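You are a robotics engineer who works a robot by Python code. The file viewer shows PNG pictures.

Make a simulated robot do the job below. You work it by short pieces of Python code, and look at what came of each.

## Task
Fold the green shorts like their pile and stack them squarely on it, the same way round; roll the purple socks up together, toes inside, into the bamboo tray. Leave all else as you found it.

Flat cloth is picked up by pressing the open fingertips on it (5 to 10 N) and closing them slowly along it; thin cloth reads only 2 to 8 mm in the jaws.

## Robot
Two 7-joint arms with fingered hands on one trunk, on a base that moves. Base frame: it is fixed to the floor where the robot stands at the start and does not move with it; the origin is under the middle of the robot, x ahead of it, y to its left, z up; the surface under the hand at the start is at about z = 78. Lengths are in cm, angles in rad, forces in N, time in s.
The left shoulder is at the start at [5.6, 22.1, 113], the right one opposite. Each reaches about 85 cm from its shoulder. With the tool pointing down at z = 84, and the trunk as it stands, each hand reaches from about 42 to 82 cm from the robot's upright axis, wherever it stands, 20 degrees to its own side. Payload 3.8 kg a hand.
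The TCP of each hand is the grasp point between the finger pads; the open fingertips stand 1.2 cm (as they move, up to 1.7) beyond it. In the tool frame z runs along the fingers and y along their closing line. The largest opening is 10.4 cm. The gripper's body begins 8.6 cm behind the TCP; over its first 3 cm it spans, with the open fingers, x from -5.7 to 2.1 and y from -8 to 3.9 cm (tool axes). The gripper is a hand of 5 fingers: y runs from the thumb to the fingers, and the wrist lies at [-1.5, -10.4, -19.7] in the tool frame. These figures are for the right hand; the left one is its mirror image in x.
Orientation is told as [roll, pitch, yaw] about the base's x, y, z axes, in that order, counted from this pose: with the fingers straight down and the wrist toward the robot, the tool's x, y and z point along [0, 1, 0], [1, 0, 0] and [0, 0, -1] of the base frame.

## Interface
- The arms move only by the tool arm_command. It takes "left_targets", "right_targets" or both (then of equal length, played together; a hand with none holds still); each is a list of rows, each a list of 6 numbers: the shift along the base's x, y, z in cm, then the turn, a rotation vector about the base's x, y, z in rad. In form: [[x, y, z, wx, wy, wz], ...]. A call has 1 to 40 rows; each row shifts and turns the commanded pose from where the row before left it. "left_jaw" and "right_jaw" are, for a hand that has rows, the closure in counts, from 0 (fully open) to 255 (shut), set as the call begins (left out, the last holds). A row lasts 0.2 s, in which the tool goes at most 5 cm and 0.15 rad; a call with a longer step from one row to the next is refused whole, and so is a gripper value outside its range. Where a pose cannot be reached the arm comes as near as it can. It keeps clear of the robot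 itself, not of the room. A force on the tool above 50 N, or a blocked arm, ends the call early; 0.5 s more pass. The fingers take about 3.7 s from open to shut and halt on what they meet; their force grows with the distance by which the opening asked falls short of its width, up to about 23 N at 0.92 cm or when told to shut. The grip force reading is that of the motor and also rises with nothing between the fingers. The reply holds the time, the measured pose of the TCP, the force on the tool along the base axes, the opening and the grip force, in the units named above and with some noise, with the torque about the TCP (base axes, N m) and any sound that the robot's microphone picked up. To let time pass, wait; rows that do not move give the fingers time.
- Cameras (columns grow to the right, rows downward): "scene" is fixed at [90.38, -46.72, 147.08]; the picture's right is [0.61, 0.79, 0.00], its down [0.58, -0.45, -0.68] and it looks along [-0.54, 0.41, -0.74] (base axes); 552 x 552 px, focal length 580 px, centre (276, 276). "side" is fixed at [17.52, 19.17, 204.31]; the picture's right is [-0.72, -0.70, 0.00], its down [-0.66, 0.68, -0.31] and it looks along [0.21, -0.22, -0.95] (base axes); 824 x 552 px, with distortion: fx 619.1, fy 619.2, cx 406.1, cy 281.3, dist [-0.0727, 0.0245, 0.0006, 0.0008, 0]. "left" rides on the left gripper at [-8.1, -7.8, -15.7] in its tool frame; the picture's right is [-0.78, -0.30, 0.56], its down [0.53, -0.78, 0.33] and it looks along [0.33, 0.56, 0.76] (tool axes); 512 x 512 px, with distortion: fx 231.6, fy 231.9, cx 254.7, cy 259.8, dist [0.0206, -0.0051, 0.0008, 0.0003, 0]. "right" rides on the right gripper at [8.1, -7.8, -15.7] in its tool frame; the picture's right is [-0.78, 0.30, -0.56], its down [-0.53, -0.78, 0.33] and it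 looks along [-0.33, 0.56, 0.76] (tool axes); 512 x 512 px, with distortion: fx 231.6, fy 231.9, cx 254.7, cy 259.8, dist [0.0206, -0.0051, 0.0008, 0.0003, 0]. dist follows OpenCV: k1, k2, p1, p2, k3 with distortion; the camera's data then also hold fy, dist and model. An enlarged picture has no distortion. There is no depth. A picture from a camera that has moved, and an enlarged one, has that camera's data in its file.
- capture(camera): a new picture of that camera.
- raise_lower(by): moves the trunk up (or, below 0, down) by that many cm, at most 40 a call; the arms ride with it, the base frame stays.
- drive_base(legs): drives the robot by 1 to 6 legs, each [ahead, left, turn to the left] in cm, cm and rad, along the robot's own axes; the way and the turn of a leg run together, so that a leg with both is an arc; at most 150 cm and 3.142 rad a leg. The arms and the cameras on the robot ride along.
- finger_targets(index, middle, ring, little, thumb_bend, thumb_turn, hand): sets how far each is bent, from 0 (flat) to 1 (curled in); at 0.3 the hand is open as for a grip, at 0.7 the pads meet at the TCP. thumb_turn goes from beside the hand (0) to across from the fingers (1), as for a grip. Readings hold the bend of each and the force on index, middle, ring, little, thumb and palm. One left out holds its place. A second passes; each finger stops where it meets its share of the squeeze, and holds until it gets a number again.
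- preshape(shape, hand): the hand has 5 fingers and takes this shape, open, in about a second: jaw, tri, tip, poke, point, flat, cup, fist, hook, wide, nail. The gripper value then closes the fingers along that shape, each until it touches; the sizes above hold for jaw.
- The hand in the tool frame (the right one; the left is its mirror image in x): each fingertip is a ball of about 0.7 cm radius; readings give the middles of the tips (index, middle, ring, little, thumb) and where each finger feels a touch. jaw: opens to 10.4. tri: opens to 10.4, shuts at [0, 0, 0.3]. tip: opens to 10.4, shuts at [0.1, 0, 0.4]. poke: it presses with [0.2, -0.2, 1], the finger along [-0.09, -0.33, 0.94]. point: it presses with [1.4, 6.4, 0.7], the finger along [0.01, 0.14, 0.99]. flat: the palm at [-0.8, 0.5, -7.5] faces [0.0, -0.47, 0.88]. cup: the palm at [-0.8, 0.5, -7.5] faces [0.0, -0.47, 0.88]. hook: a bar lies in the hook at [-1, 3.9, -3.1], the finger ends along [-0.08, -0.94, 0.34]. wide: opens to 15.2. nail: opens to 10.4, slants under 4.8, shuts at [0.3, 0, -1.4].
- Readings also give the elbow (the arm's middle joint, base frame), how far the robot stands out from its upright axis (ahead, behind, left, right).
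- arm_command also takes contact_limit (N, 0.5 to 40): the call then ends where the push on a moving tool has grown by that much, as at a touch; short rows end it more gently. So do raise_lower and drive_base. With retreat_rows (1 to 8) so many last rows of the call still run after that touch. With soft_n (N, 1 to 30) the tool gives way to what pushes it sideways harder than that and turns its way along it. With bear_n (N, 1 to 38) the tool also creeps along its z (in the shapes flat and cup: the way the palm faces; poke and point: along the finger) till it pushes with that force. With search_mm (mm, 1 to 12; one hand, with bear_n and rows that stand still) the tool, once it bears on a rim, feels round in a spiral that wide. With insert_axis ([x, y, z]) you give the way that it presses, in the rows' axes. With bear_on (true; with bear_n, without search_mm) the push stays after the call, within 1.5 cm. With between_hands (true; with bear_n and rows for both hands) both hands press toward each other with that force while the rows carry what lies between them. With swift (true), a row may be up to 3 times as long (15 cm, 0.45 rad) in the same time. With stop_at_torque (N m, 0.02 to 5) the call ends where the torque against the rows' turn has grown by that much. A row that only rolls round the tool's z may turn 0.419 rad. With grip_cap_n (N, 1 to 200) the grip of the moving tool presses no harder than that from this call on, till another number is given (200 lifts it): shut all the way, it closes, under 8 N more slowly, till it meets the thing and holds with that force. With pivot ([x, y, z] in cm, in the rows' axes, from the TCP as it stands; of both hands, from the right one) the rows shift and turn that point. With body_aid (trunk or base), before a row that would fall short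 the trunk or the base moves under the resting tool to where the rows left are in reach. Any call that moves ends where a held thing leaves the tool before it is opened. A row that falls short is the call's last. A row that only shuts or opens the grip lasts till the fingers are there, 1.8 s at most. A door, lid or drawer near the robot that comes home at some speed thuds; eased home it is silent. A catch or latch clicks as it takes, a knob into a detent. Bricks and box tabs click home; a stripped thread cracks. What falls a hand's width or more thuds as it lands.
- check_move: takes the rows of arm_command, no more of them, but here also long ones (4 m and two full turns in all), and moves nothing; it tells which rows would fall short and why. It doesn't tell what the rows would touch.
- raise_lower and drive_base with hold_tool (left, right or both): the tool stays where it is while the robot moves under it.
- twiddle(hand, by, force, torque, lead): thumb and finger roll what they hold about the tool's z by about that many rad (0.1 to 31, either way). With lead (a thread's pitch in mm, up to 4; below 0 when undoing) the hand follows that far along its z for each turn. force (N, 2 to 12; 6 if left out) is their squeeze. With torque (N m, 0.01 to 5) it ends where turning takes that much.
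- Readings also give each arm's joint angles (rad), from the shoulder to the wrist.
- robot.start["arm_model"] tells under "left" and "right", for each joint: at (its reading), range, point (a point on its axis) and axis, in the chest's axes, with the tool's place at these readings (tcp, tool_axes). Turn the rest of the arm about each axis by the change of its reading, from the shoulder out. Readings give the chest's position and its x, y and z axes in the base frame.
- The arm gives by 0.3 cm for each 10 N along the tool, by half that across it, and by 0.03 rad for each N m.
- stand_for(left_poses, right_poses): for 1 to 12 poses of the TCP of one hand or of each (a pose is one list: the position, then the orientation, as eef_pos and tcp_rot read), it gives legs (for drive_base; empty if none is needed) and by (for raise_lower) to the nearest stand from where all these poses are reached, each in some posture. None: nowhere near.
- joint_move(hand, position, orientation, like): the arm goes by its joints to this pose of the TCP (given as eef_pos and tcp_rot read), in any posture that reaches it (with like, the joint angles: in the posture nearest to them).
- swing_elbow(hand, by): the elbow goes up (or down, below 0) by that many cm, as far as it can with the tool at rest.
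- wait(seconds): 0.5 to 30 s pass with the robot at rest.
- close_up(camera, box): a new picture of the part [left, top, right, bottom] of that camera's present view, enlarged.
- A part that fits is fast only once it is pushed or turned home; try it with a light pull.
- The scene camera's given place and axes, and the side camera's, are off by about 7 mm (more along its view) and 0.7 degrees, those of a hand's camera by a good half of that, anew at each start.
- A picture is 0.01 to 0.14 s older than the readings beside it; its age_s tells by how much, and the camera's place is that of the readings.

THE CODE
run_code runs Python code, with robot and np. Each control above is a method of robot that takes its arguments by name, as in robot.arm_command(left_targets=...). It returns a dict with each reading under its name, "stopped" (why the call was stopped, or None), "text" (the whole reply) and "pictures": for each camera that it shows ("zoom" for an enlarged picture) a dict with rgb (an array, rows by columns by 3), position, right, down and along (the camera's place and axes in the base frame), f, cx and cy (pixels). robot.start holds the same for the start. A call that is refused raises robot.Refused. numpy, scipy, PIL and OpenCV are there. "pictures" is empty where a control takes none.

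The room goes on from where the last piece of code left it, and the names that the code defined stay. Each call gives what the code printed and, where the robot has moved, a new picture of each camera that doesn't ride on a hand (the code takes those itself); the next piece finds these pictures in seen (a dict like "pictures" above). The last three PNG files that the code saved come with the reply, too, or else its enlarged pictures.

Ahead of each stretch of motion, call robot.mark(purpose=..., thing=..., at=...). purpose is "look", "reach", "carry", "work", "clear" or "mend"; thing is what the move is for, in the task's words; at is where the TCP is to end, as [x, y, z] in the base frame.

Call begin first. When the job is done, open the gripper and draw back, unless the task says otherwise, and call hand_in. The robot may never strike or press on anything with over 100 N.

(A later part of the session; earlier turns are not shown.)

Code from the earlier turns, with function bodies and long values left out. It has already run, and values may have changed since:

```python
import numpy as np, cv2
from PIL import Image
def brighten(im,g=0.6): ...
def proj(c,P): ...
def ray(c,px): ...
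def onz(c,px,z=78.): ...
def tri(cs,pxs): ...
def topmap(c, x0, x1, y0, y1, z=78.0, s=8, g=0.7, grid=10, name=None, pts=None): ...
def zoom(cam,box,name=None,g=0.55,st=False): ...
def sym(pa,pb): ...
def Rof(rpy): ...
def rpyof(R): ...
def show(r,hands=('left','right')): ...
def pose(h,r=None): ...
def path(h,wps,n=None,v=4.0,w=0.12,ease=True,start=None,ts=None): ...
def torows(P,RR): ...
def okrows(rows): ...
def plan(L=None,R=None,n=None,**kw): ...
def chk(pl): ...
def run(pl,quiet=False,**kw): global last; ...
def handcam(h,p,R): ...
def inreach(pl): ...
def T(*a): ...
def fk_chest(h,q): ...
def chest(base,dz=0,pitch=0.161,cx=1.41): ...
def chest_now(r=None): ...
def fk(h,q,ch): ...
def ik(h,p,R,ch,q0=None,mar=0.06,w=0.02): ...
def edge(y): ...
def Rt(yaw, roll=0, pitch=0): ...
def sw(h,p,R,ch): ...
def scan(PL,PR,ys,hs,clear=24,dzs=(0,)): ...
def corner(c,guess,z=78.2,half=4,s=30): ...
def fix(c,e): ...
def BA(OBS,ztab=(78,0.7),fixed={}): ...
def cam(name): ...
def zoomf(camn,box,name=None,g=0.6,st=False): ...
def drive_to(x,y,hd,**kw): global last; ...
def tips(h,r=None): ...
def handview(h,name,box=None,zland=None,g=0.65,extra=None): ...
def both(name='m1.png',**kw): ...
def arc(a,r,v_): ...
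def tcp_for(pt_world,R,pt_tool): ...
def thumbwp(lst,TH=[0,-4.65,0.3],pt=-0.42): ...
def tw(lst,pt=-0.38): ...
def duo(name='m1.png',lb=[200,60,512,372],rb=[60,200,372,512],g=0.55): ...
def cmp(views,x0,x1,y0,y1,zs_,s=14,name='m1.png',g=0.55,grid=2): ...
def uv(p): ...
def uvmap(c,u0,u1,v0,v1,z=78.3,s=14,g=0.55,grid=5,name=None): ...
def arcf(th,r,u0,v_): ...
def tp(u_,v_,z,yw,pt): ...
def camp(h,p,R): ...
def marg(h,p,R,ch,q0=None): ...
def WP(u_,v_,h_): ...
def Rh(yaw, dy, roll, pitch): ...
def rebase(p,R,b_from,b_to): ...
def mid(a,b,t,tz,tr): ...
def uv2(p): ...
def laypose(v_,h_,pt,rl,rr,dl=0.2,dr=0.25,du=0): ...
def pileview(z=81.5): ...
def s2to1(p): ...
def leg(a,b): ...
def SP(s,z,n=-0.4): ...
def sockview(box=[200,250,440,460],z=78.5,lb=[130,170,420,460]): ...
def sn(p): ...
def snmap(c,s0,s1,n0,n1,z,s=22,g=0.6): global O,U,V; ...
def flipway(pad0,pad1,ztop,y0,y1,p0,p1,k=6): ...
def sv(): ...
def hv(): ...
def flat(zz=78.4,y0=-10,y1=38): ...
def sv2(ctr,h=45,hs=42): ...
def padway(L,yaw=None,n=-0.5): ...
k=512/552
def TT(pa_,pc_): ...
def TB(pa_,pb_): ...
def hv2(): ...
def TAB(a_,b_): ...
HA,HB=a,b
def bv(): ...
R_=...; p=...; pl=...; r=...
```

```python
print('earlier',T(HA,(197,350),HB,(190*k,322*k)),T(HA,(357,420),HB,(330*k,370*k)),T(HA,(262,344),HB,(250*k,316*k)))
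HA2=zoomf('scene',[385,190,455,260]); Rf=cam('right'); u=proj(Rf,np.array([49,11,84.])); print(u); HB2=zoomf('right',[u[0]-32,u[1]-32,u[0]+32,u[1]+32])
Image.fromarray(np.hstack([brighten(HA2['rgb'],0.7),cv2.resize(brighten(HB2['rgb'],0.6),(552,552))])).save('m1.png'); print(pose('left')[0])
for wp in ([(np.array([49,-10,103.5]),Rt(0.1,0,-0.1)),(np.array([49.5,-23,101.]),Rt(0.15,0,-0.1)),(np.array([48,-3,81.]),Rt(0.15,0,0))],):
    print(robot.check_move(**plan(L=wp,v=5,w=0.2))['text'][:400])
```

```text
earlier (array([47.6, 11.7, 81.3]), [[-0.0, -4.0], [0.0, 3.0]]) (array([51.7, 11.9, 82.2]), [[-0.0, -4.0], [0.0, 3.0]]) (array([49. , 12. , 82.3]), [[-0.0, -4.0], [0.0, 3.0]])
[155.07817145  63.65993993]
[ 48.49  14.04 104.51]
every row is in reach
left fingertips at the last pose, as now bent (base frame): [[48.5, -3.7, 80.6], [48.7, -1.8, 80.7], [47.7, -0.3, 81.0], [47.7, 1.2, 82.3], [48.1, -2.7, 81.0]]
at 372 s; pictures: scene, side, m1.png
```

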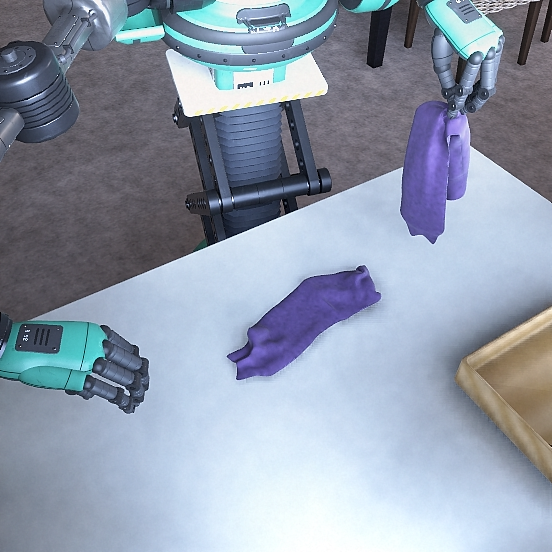

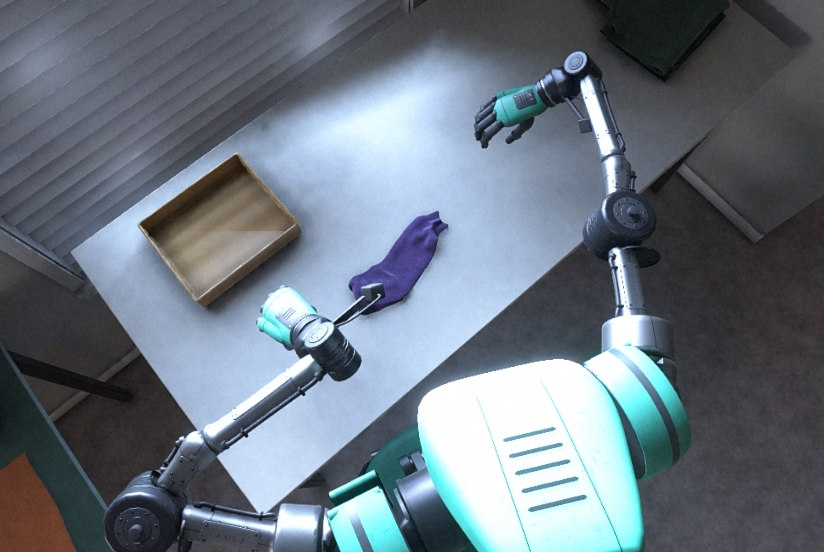

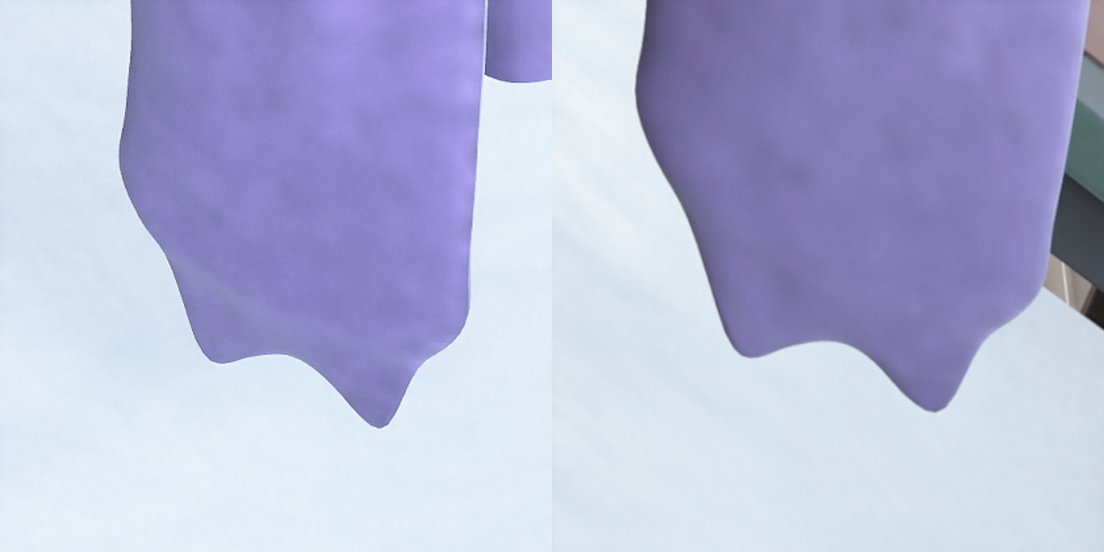

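```python
print(T(HA2,(218,362),HB2,(196*k,357*k)),T(HA2,(380,428),HB2,(383*k,411*k)))
robot.mark(purpose='mend',thing='purple socks: lay one foot on the other, toe on toe',at=[47.3,-3.0,81.5])
pl=plan(L=[(np.array([48.7,-5,104.]),Rt(0.1,0,-0.1)),(np.array([49.0,-23.4,103.2]),Rt(0.15,0,-0.1))],v=2.4)
if inreach(pl):
    r=run(pl)
    HA2=zoomf('scene',[205,320,285,400]); Rf=cam('right'); u=proj(Rf,np.array([50,-24.5,80.5])); print(u); HB2=zoomf('right',[u[0]-55,u[1]-55,u[0]+55,u[1]+55])
    Image.fromarray(np.hstack([brighten(HA2['rgb'],0.7),cv2.resize(brighten(HB2['rgb'],0.6),(552,552))])).save('m1.png')
```

```text
(array([48.2, 11.8, 81.3]), [[-0.0, -4.0], [1.0, 4.0]]) (array([52.2, 12. , 82.4]), [[-0.0, -4.0], [1.0, 4.0]])
t 376.3 stopped None base [2.49, 10.82, -0.333]
left pos [49.0, -23.4, 103.21] rot [0.002, -0.103, 0.15] F [-0.3, -0.1, -0.4] w 0.0 gf 22.7 ff [0.1, 0.1, 0.1, 0.0, 0.1, 0.0]
   q [2.016, -0.377, -1.641, 0.89, 1.14, -1.714, 1.677] elbow [34.5, 9.0, 119.9]
[174.16179841 216.02356759]
at 377 s; pictures: scene, side, m1.png
```

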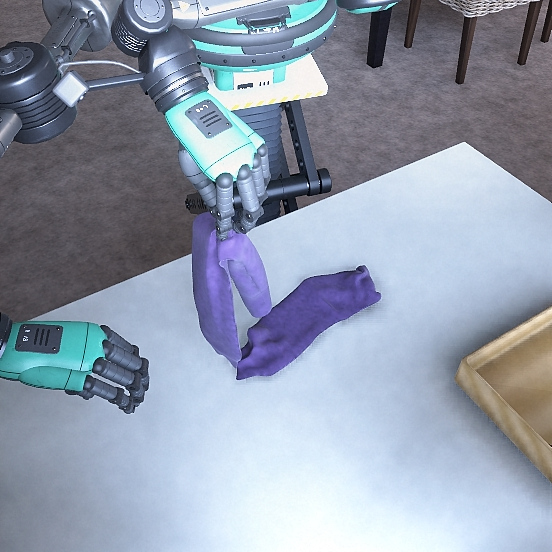

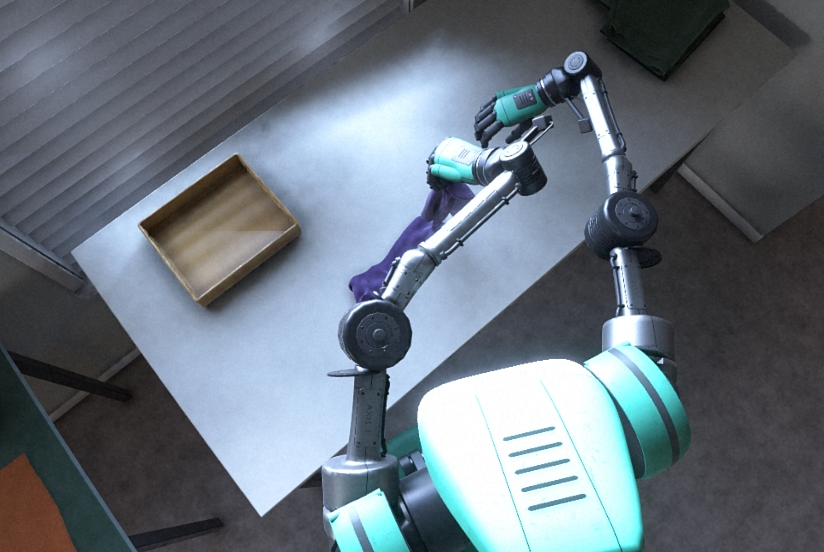

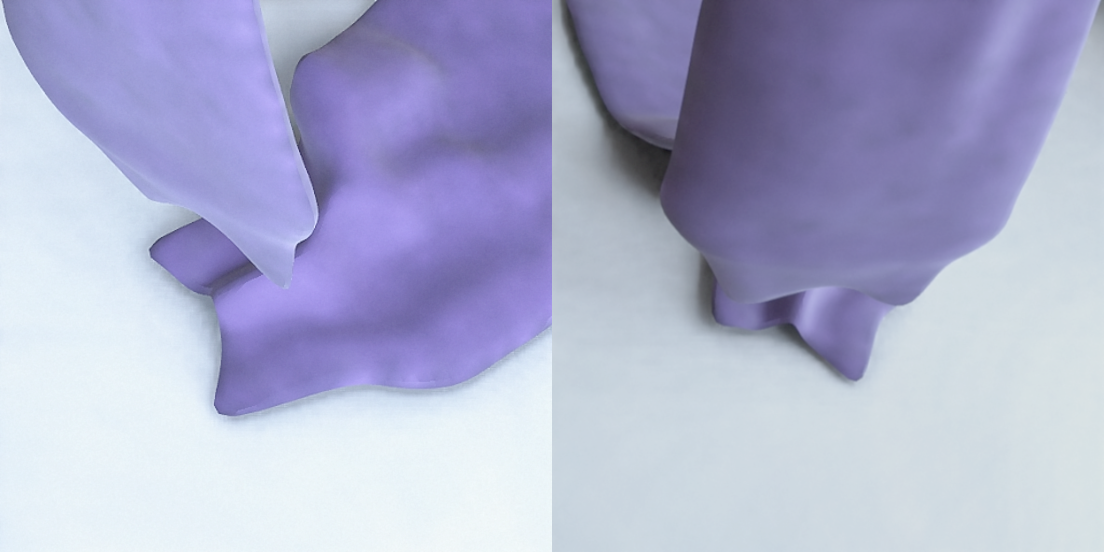

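```python
print('A',T(HA2,(150,200),HB2,(190*k,303*k)),T(HA2,(288,288),HB2,(351*k,305*k)))
print('B',T(HA2,(150,252),HB2,(168*k,325*k)),T(HA2,(220,413),HB2,(305*k,380*k)))
print('A shoulders',T(HA2,(318,215),HB2,(455*k,228*k)))
```

```text
A (array([ 48. , -24.9,  79.4]), [[-4.0, 10.0], [-2.0, -7.0]]) (array([ 52.2, -24.4,  80.4]), [[-8.0, 18.0], [-3.0, -12.0]])
B (array([ 48. , -24.9,  78. ]), [[1.0, -3.0], [1.0, 2.0]]) (array([ 51.9, -25.8,  77.7]), [[2.0, -5.0], [1.0, 3.0]])
A shoulders (array([ 53.4, -24.4,  84.3]), [[-8.0, 20.0], [-3.0, -14.0]])
at 377 s; pictures: none, as the robot has not moved
```

```python
Rl=Rt(0.15,0,-0.1)
pl=plan(L=[(np.array([49.0,-25.8,102.3]),Rl),(np.array([49.0,-23.3,100.8]),Rl),(np.array([48.8,-19.5,98.2]),Rl),(np.array([48.5,-16.0,95.3]),Rl)],v=1.4)
def tv():
    global HA2,HB2
    HA2=zoomf('scene',[205,310,295,400]); Rf=cam('right'); u=proj(Rf,np.array([50,-23,80.])); HB2=zoomf('right',[u[0]-55,u[1]-55,u[0]+55,u[1]+55])
    Image.fromarray(np.hstack([brighten(HA2['rgb'],0.7),cv2.resize(brighten(HB2['rgb'],0.6),(552,552))])).save('m1.png')
if inreach(pl):
    r=run(pl); tv()
```

```text
14 rows: left hand would fall short: row 2, 3 (row 2: joint 2 at its end (1 is at the shoulder); short by 1.2 cm and 0.0 rad; another posture of the arm reaches the last pose; with body_aid the robot looks for a place from which the rows are in reach)
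left fingertips at the last pose, as now bent (base frame): [[49.1, -16.8, 95.0], [49.3, -14.8, 95.1], [48.2, -13.3, 95.3], [48.1, -11.8, 96.6], [48.6, -15.8, 95.3]]
at 379 s; pictures: scene, side
```

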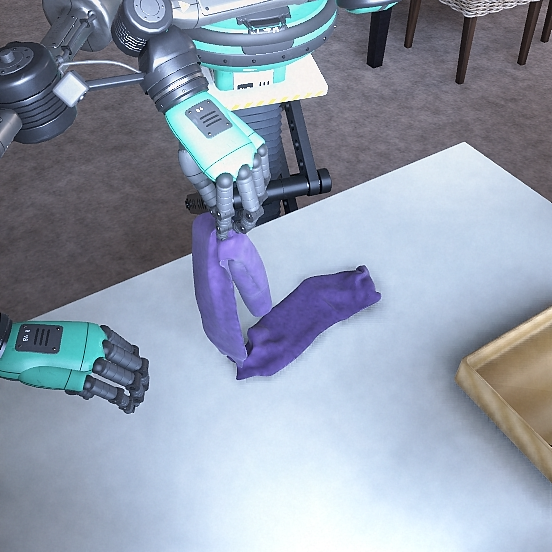

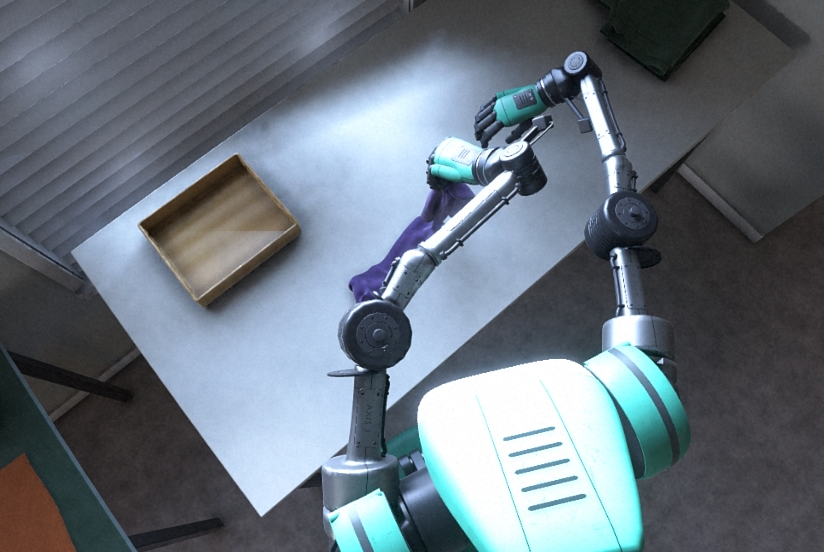

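```python
Rl=Rt(0.15,-0.2,-0.1)
pl=plan(L=[(np.array([49.0,-25.5,102.2]),Rl),(np.array([49.0,-23.2,100.7]),Rl),(np.array([48.8,-19.5,98.2]),Rl),(np.array([48.5,-16.0,95.3]),Rl)],v=1.4,w=0.08)
if inreach(pl):
    r=run(pl); tv()
```

```text
t 382.0 stopped None base [2.49, 10.82, -0.333]
left pos [48.52, -16.03, 95.33] rot [-0.199, -0.098, 0.152] F [-0.4, 0.2, 0.1] w 0.0 gf 23.3 ff [0.0, 0.1, 0.0, 0.0, 0.0, 0.1]
   q [1.866, 0.066, -1.681, 1.618, 0.953, -1.646, 2.094] elbow [42.4, 19.5, 116.4]
at 382 s; pictures: scene, side, m1.png
```

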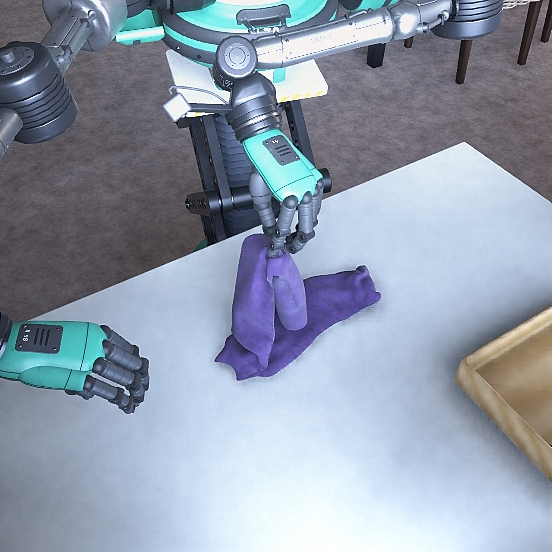

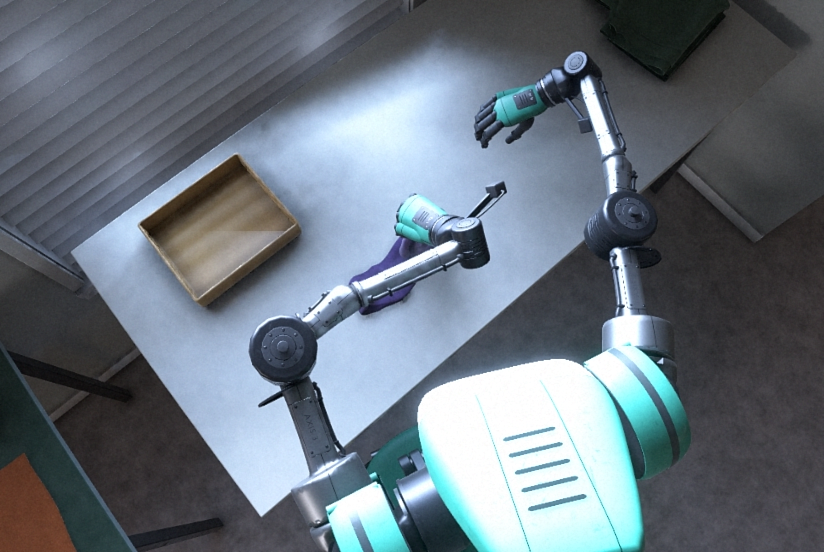

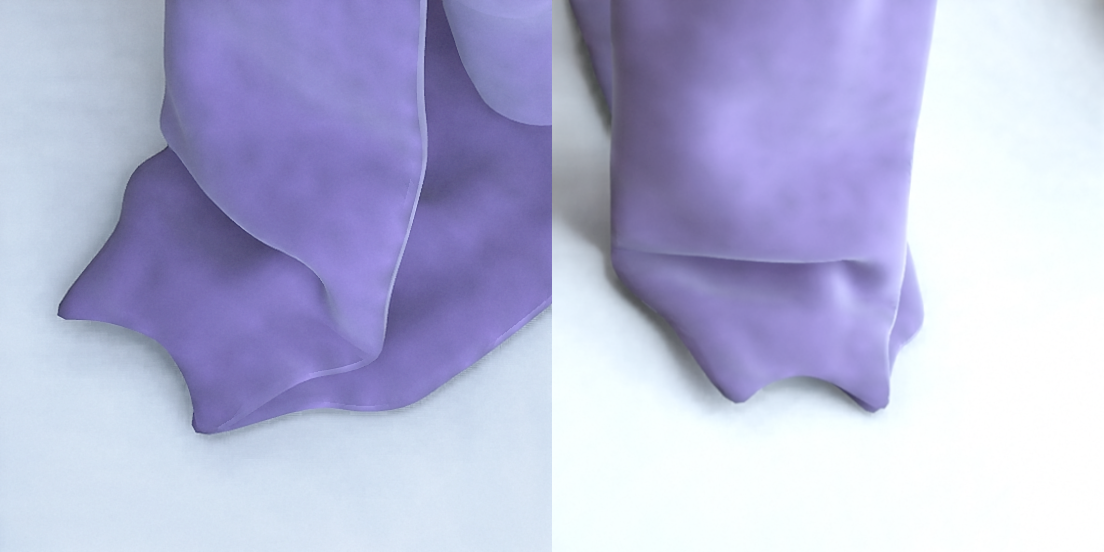

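```python
print(pose('left')); print(pose('right'))
import inspect
z=sv2(np.array([48,-14,82]))
```

```text
(array([ 48.52, -16.03,  95.33]), array([[-0.12930763,  0.98372739,  0.12473958],
       [ 0.97189128,  0.15068886, -0.18088726],
       [-0.19674062,  0.09784321, -0.97556129]]))
(array([ 51.01, -41.69,  90.  ]), array([[-0.86124954,  0.49348724,  0.12132427],
       [ 0.50817396,  0.83496423,  0.21117284],
       [ 0.00290968,  0.24352634, -0.96988992]]))
at 382 s; pictures: m1.png, m2.png
```

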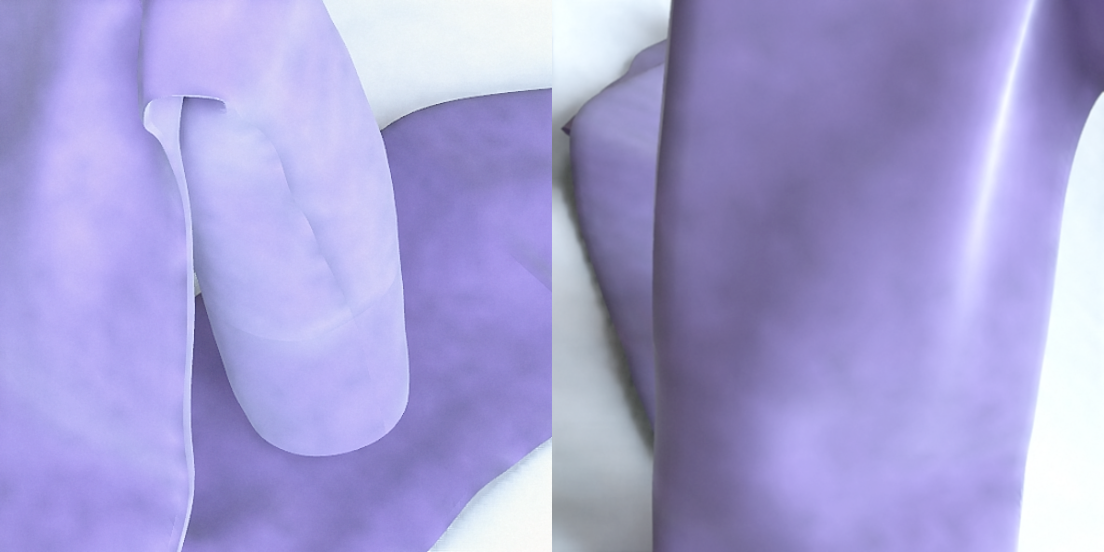

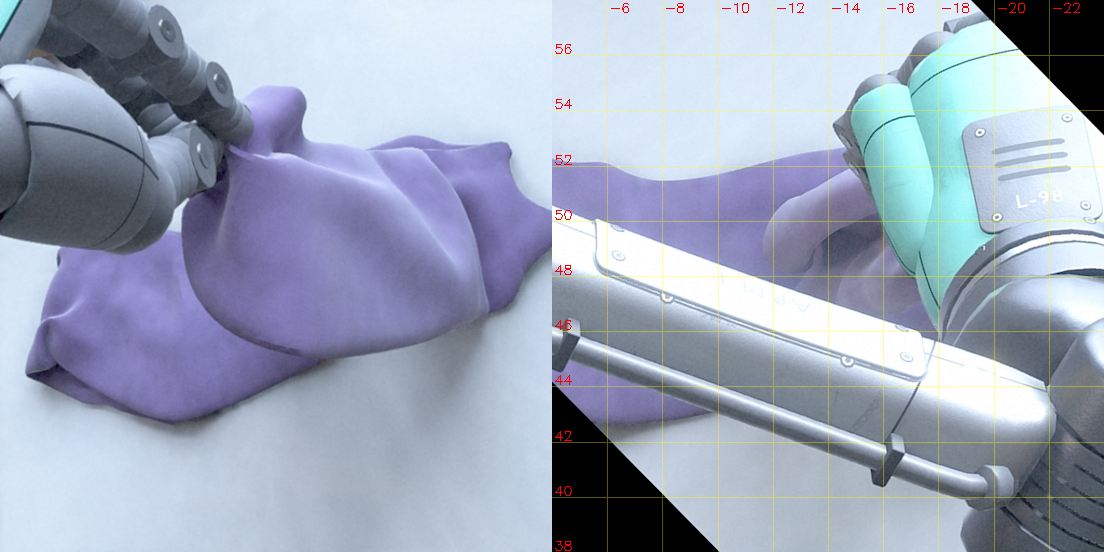

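```python
a=zoomf('scene',[170,180,400,410]); Rf=cam('right'); Lf=cam('left')
Image.fromarray(np.hstack([brighten(a['rgb'],0.7),cv2.resize(brighten(Rf['rgb'],0.6),(552,552))])).save('m1.png')
Image.fromarray(np.hstack([cv2.resize(brighten(Lf['rgb'],0.6),(552,552)),cam('scene')['rgb']])).save('m2.png')
```

```text
at 382 s; pictures: m1.png, m2.png
```

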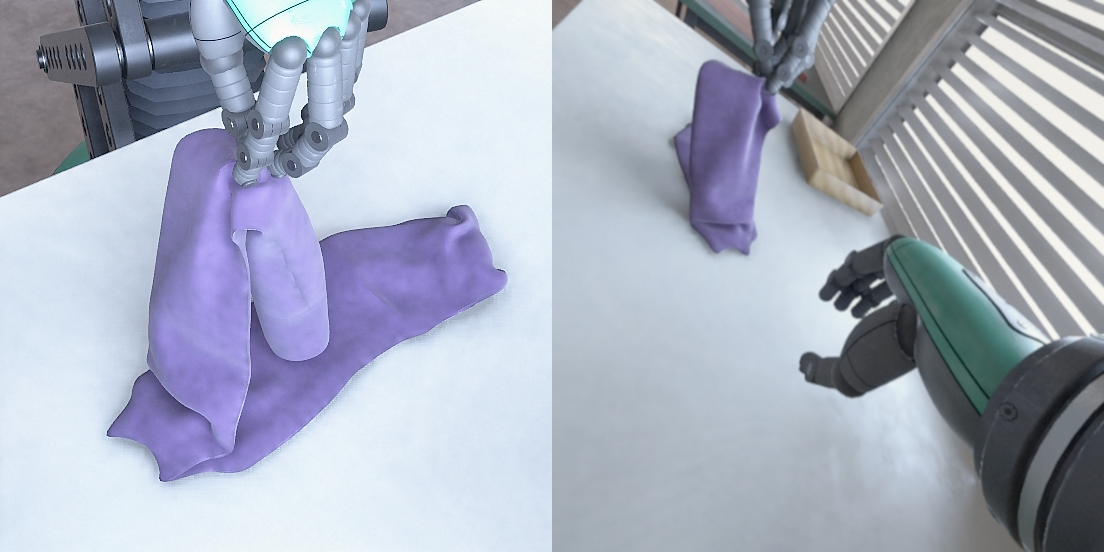

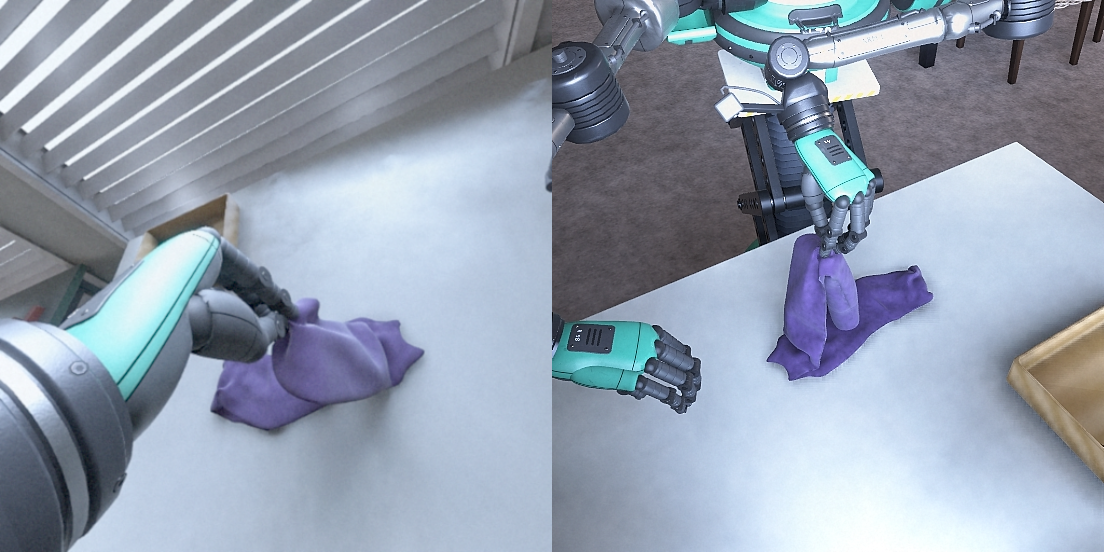

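```python
robot.mark(purpose='carry',thing='purple sock',at=[47.4,-4.0,83.0])
pl=plan(L=[((48.1,-11.3,91.0),Rt(0.15,-0.13,-0.1)),((47.7,-7.3,87.0),Rt(0.15,-0.07,-0.1))],v=2.0)
if inreach(pl): run(pl)
a=zoomf('scene',[170,180,400,410]); Rf=cam('right'); u=proj(Rf,np.array([49,-17,82.])); b=zoomf('right',[u[0]-70,u[1]-70,u[0]+70,u[1]+70])
Image.fromarray(np.hstack([brighten(a['rgb'],0.7),cv2.resize(brighten(b['rgb'],0.6),(552,552))])).save('m1.png')
Lf=cam('left'); Image.fromarray(cv2.resize(brighten(Lf['rgb'],0.6),(768,768))).save('m2.png')
```

```text
t 384.3 stopped None base [2.49, 10.82, -0.333]
left pos [47.69, -7.22, 86.96] rot [-0.072, -0.099, 0.15] F [-0.4, -0.1, -0.2] w 0.0 gf 22.8 ff [0.0, 0.1, 0.0, 0.0, 0.0, 0.1]
   q [1.782, 0.239, -1.831, 1.859, 0.881, -1.672, 2.171] elbow [44.01, 24.39, 113.69]
at 384 s; pictures: scene, side, m1.png, m2.png
```

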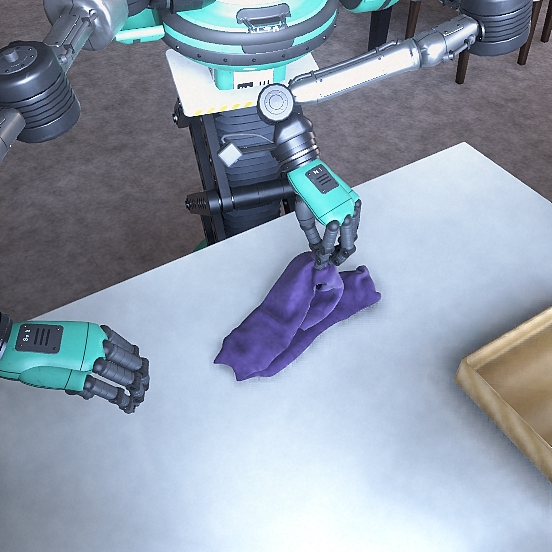

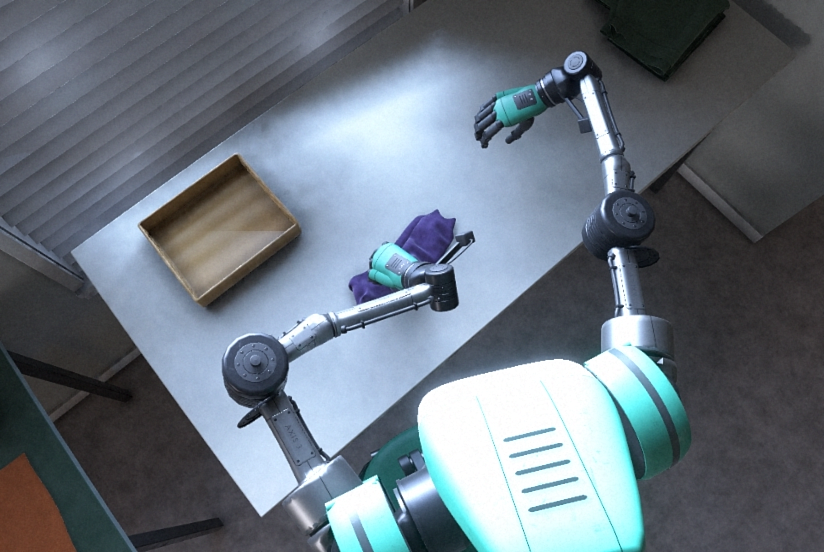

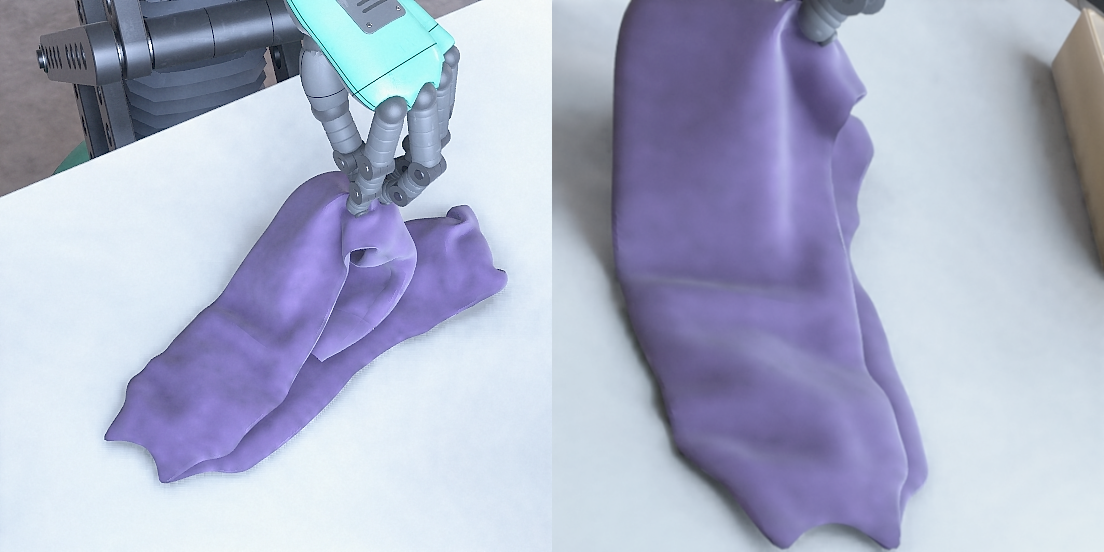

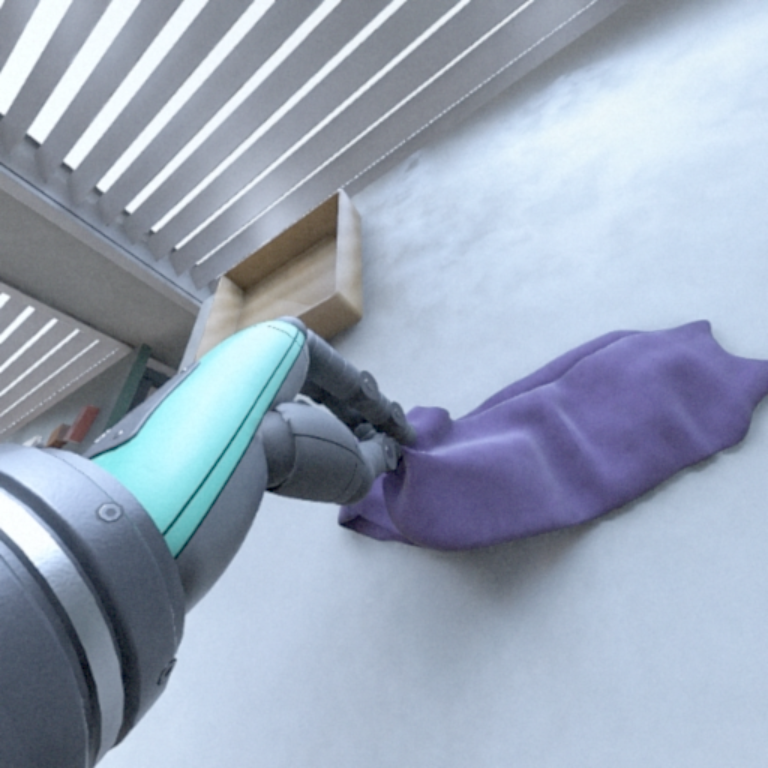

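```python
pl=plan(L=[((47.6,-4.6,84.0),Rt(0.15,-0.02,-0.1)),((47.6,-3.9,82.6),Rt(0.15,0,-0.1))],v=1.8)
if inreach(pl): run(pl,contact_limit=6)
robot.mark(purpose='clear',thing='purple sock',at=[48,-6,92])
r=robot.arm_command(left_targets=[[0.]*6]*3+[[0,0,0.4,0,0,0]]*3,left_jaw=175); last=r; show(r,['left'])
pl=plan(L=[((47.7,-3.7,87.0),Rt(0.12,0,-0.08)),((48.2,-5.0,91.0),Rt(-0.05,0,-0.05))],v=2.5)
if inreach(pl): run(pl)
a=zoomf('scene',[170,180,400,410]); Rf=cam('right'); u=proj(Rf,np.array([49,-15,82.])); b=zoomf('right',[u[0]-80,u[1]-80,u[0]+80,u[1]+80])
Image.fromarray(np.hstack([brighten(a['rgb'],0.7),cv2.resize(brighten(b['rgb'],0.6),(552,552))])).save('m1.png')
Lf=cam('left'); Image.fromarray(cv2.resize(brighten(Lf['rgb'],0.6),(768,768))).save('m2.png')
```

```text
t 387.0 stopped None base [2.49, 10.81, -0.333]
left pos [47.61, -3.92, 82.65] rot [-0.002, -0.103, 0.147] F [-0.1, -0.1, 0.5] w 0.0 gf 22.5 ff [0.1, 0.0, 0.0, 0.1, 0.0, 0.0]
   q [1.745, 0.274, -1.92, 1.89, 0.843, -1.662, 2.192] elbow [44.19, 25.5, 112.2]
t 389.2 stopped None base [2.49, 10.82, -0.333]
left pos [47.58, -4.03, 83.87] rot [-0.003, -0.103, 0.147] F [-0.3, 0.0, 0.4] w 3.08 gf 0.0 ff [0.0, 0.0, 0.1, 0.0, 0.1, 0.0]
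   q [1.761, 0.279, -1.899, 1.901, 0.86, -1.677, 2.178] elbow [44.2, 25.58, 112.69]
t 390.7 stopped None base [2.49, 10.82, -0.333]
left pos [48.16, -4.93, 90.97] rot [0.003, -0.052, -0.052] F [-0.1, -0.3, 0.2] w 3.07 gf 0.0 ff [0.0, 0.0, 0.0, 0.1, 0.0, 0.0]
   q [1.881, 0.38, -1.784, 1.965, 0.972, -1.592, 1.904] elbow [44.28, 28.58, 116.38]
at 391 s; pictures: scene, side, m1.png, m2.png
```

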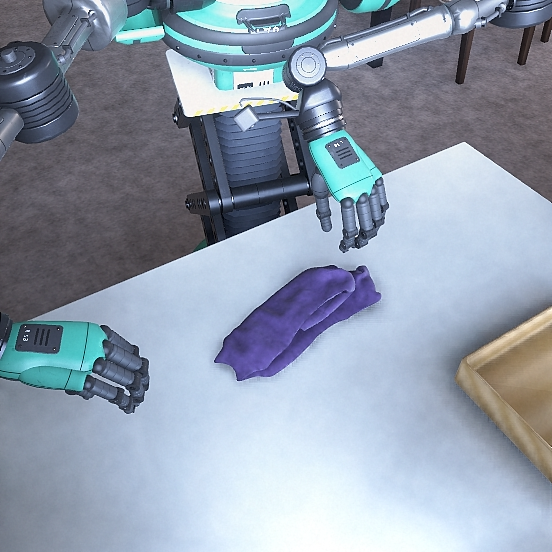

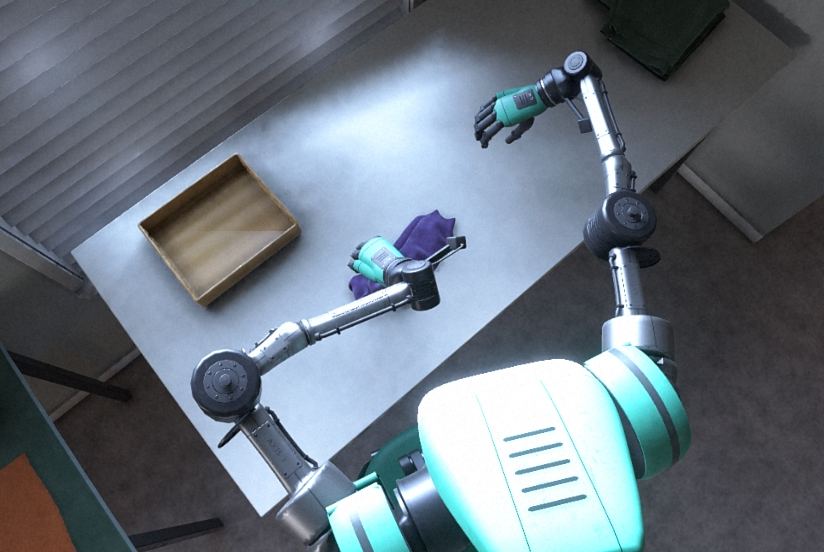

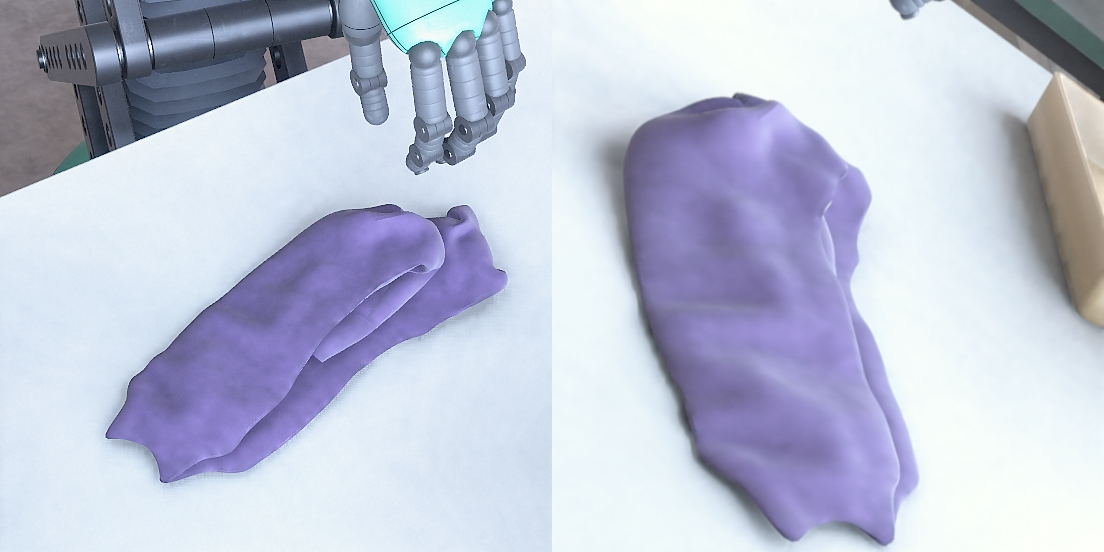

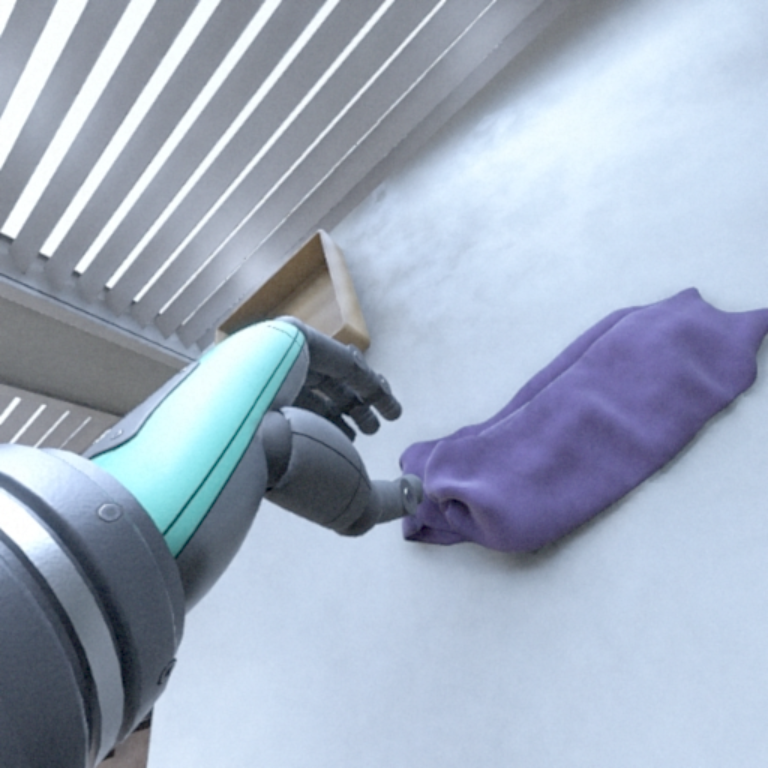

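```python
S=cam('side'); u=proj(S,np.array([49,-16,78.5])); d=zoomf('side',[u[0]-75,u[1]-50,u[0]+75,u[1]+50])
zc=zoomf('scene',[200,270,330,400])
Image.fromarray(np.vstack([topmap(d,40,58,-30,-4,z=78.5,s=30,grid=2,g=0.5),topmap(zc,40,58,-30,-4,z=78.5,s=30,grid=2)])).save('m2.png')
Rf=cam('right'); u=proj(Rf,np.array([49,-18,79.])); b=zoomf('right',[u[0]-60,u[1]-60,u[0]+60,u[1]+60])
Lf=cam('left'); u=proj(Lf,np.array([49,-18,79.])); u=np.clip(u,110,402); c=zoomf('left',[u[0]-110,u[1]-110,u[0]+110,u[1]+110])
Image.fromarray(np.vstack([topmap(b,40,58,-30,-4,z=78.5,s=30,grid=2,g=0.5),topmap(c,40,58,-30,-4,z=78.5,s=30,grid=2,g=0.5)])).save('m1.png')
```

```text
at 391 s; pictures: m2.png, m1.png
```

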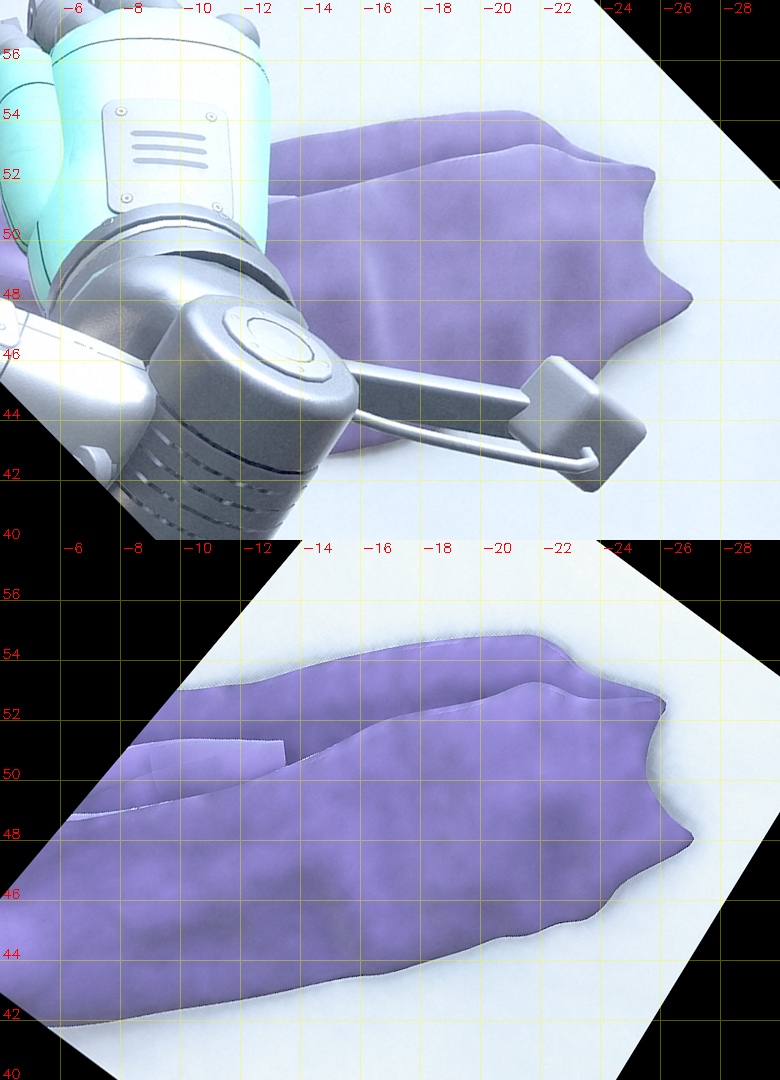

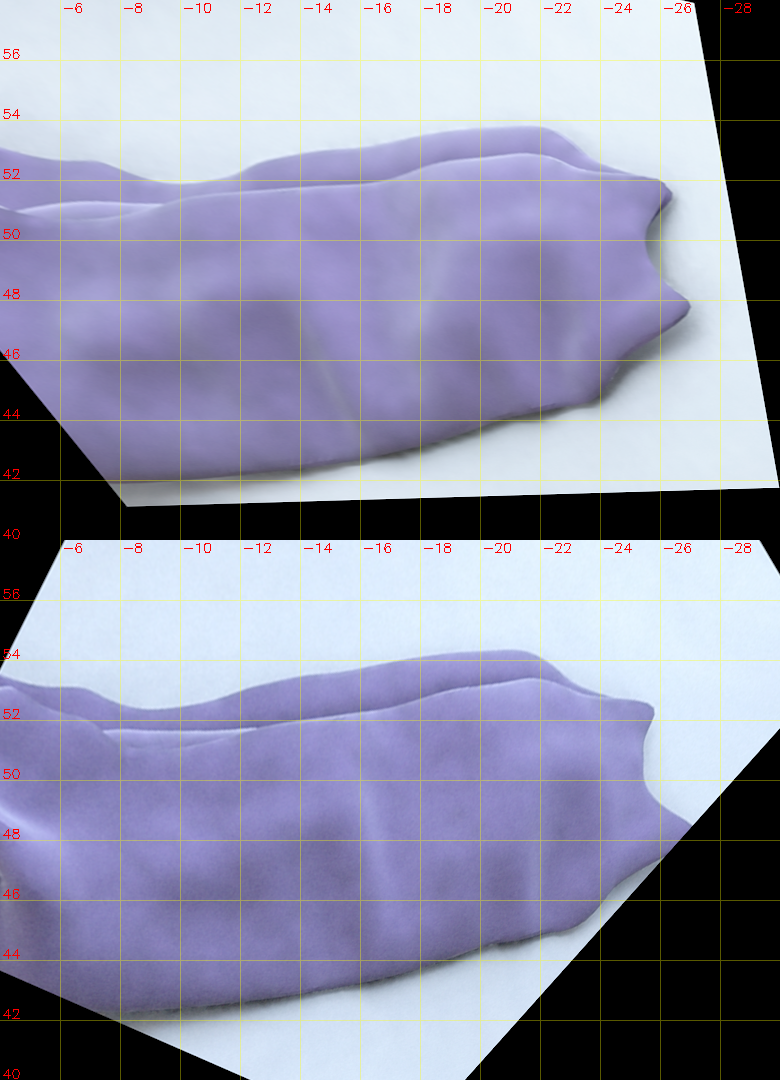

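```python
Rg=Rt(-1.43,0,0)
G=np.array([49.3,-20.7,80.6])
pl=plan(L=[((49.0,-15.0,89.0),Rt(-0.95,0,-0.03)),(G+[0,0,2.6],Rg),(G,Rg)],v=3.0,w=0.13)
print(len(pl['left_targets']))
# also check the later poses
print(robot.check_move(**pl)['text'][:300])
robot.mark(purpose='reach',thing='purple socks',at=[49.3,-20.7,79.2])
if inreach(pl): run(pl,left_jaw=180)
print(tips('left'))
z=sv2([49.3,-21,79.5],h=40,hs=36)
```

```text
16
every row is in reach
left fingertips at the last pose, as now bent (base frame): [[49.1, -23.1, 80.2], [50.8, -22.8, 80.2], [52.4, -22.7, 80.6], [54.0, -22.6, 81.9], [49.0, -18.2, 80.3]]
t 394.2 stopped None base [2.49, 10.82, -0.333]
left pos [49.3, -20.74, 80.58] rot [0.0, 0.007, -1.424] F [0.0, -0.3, 0.3] w 2.95 gf 0.0 ff [0.0, 0.0, 0.0, 0.1, 0.1, 0.0]
   q [1.611, 0.115, -1.778, 1.225, 1.494, -0.682, 0.056] elbow [42.78, 21.02, 108.61]
[[ 49.03919434 -23.00977583  80.17453968]
 [ 50.65894587 -22.82060956  80.14419042]
 [ 52.30452943 -22.60104864  80.64403817]
 [ 53.88068939 -22.52726696  81.72296172]
 [ 48.92336486 -18.39785807  80.29659721]]
at 394 s; pictures: scene, side, m1.png, m2.png
```

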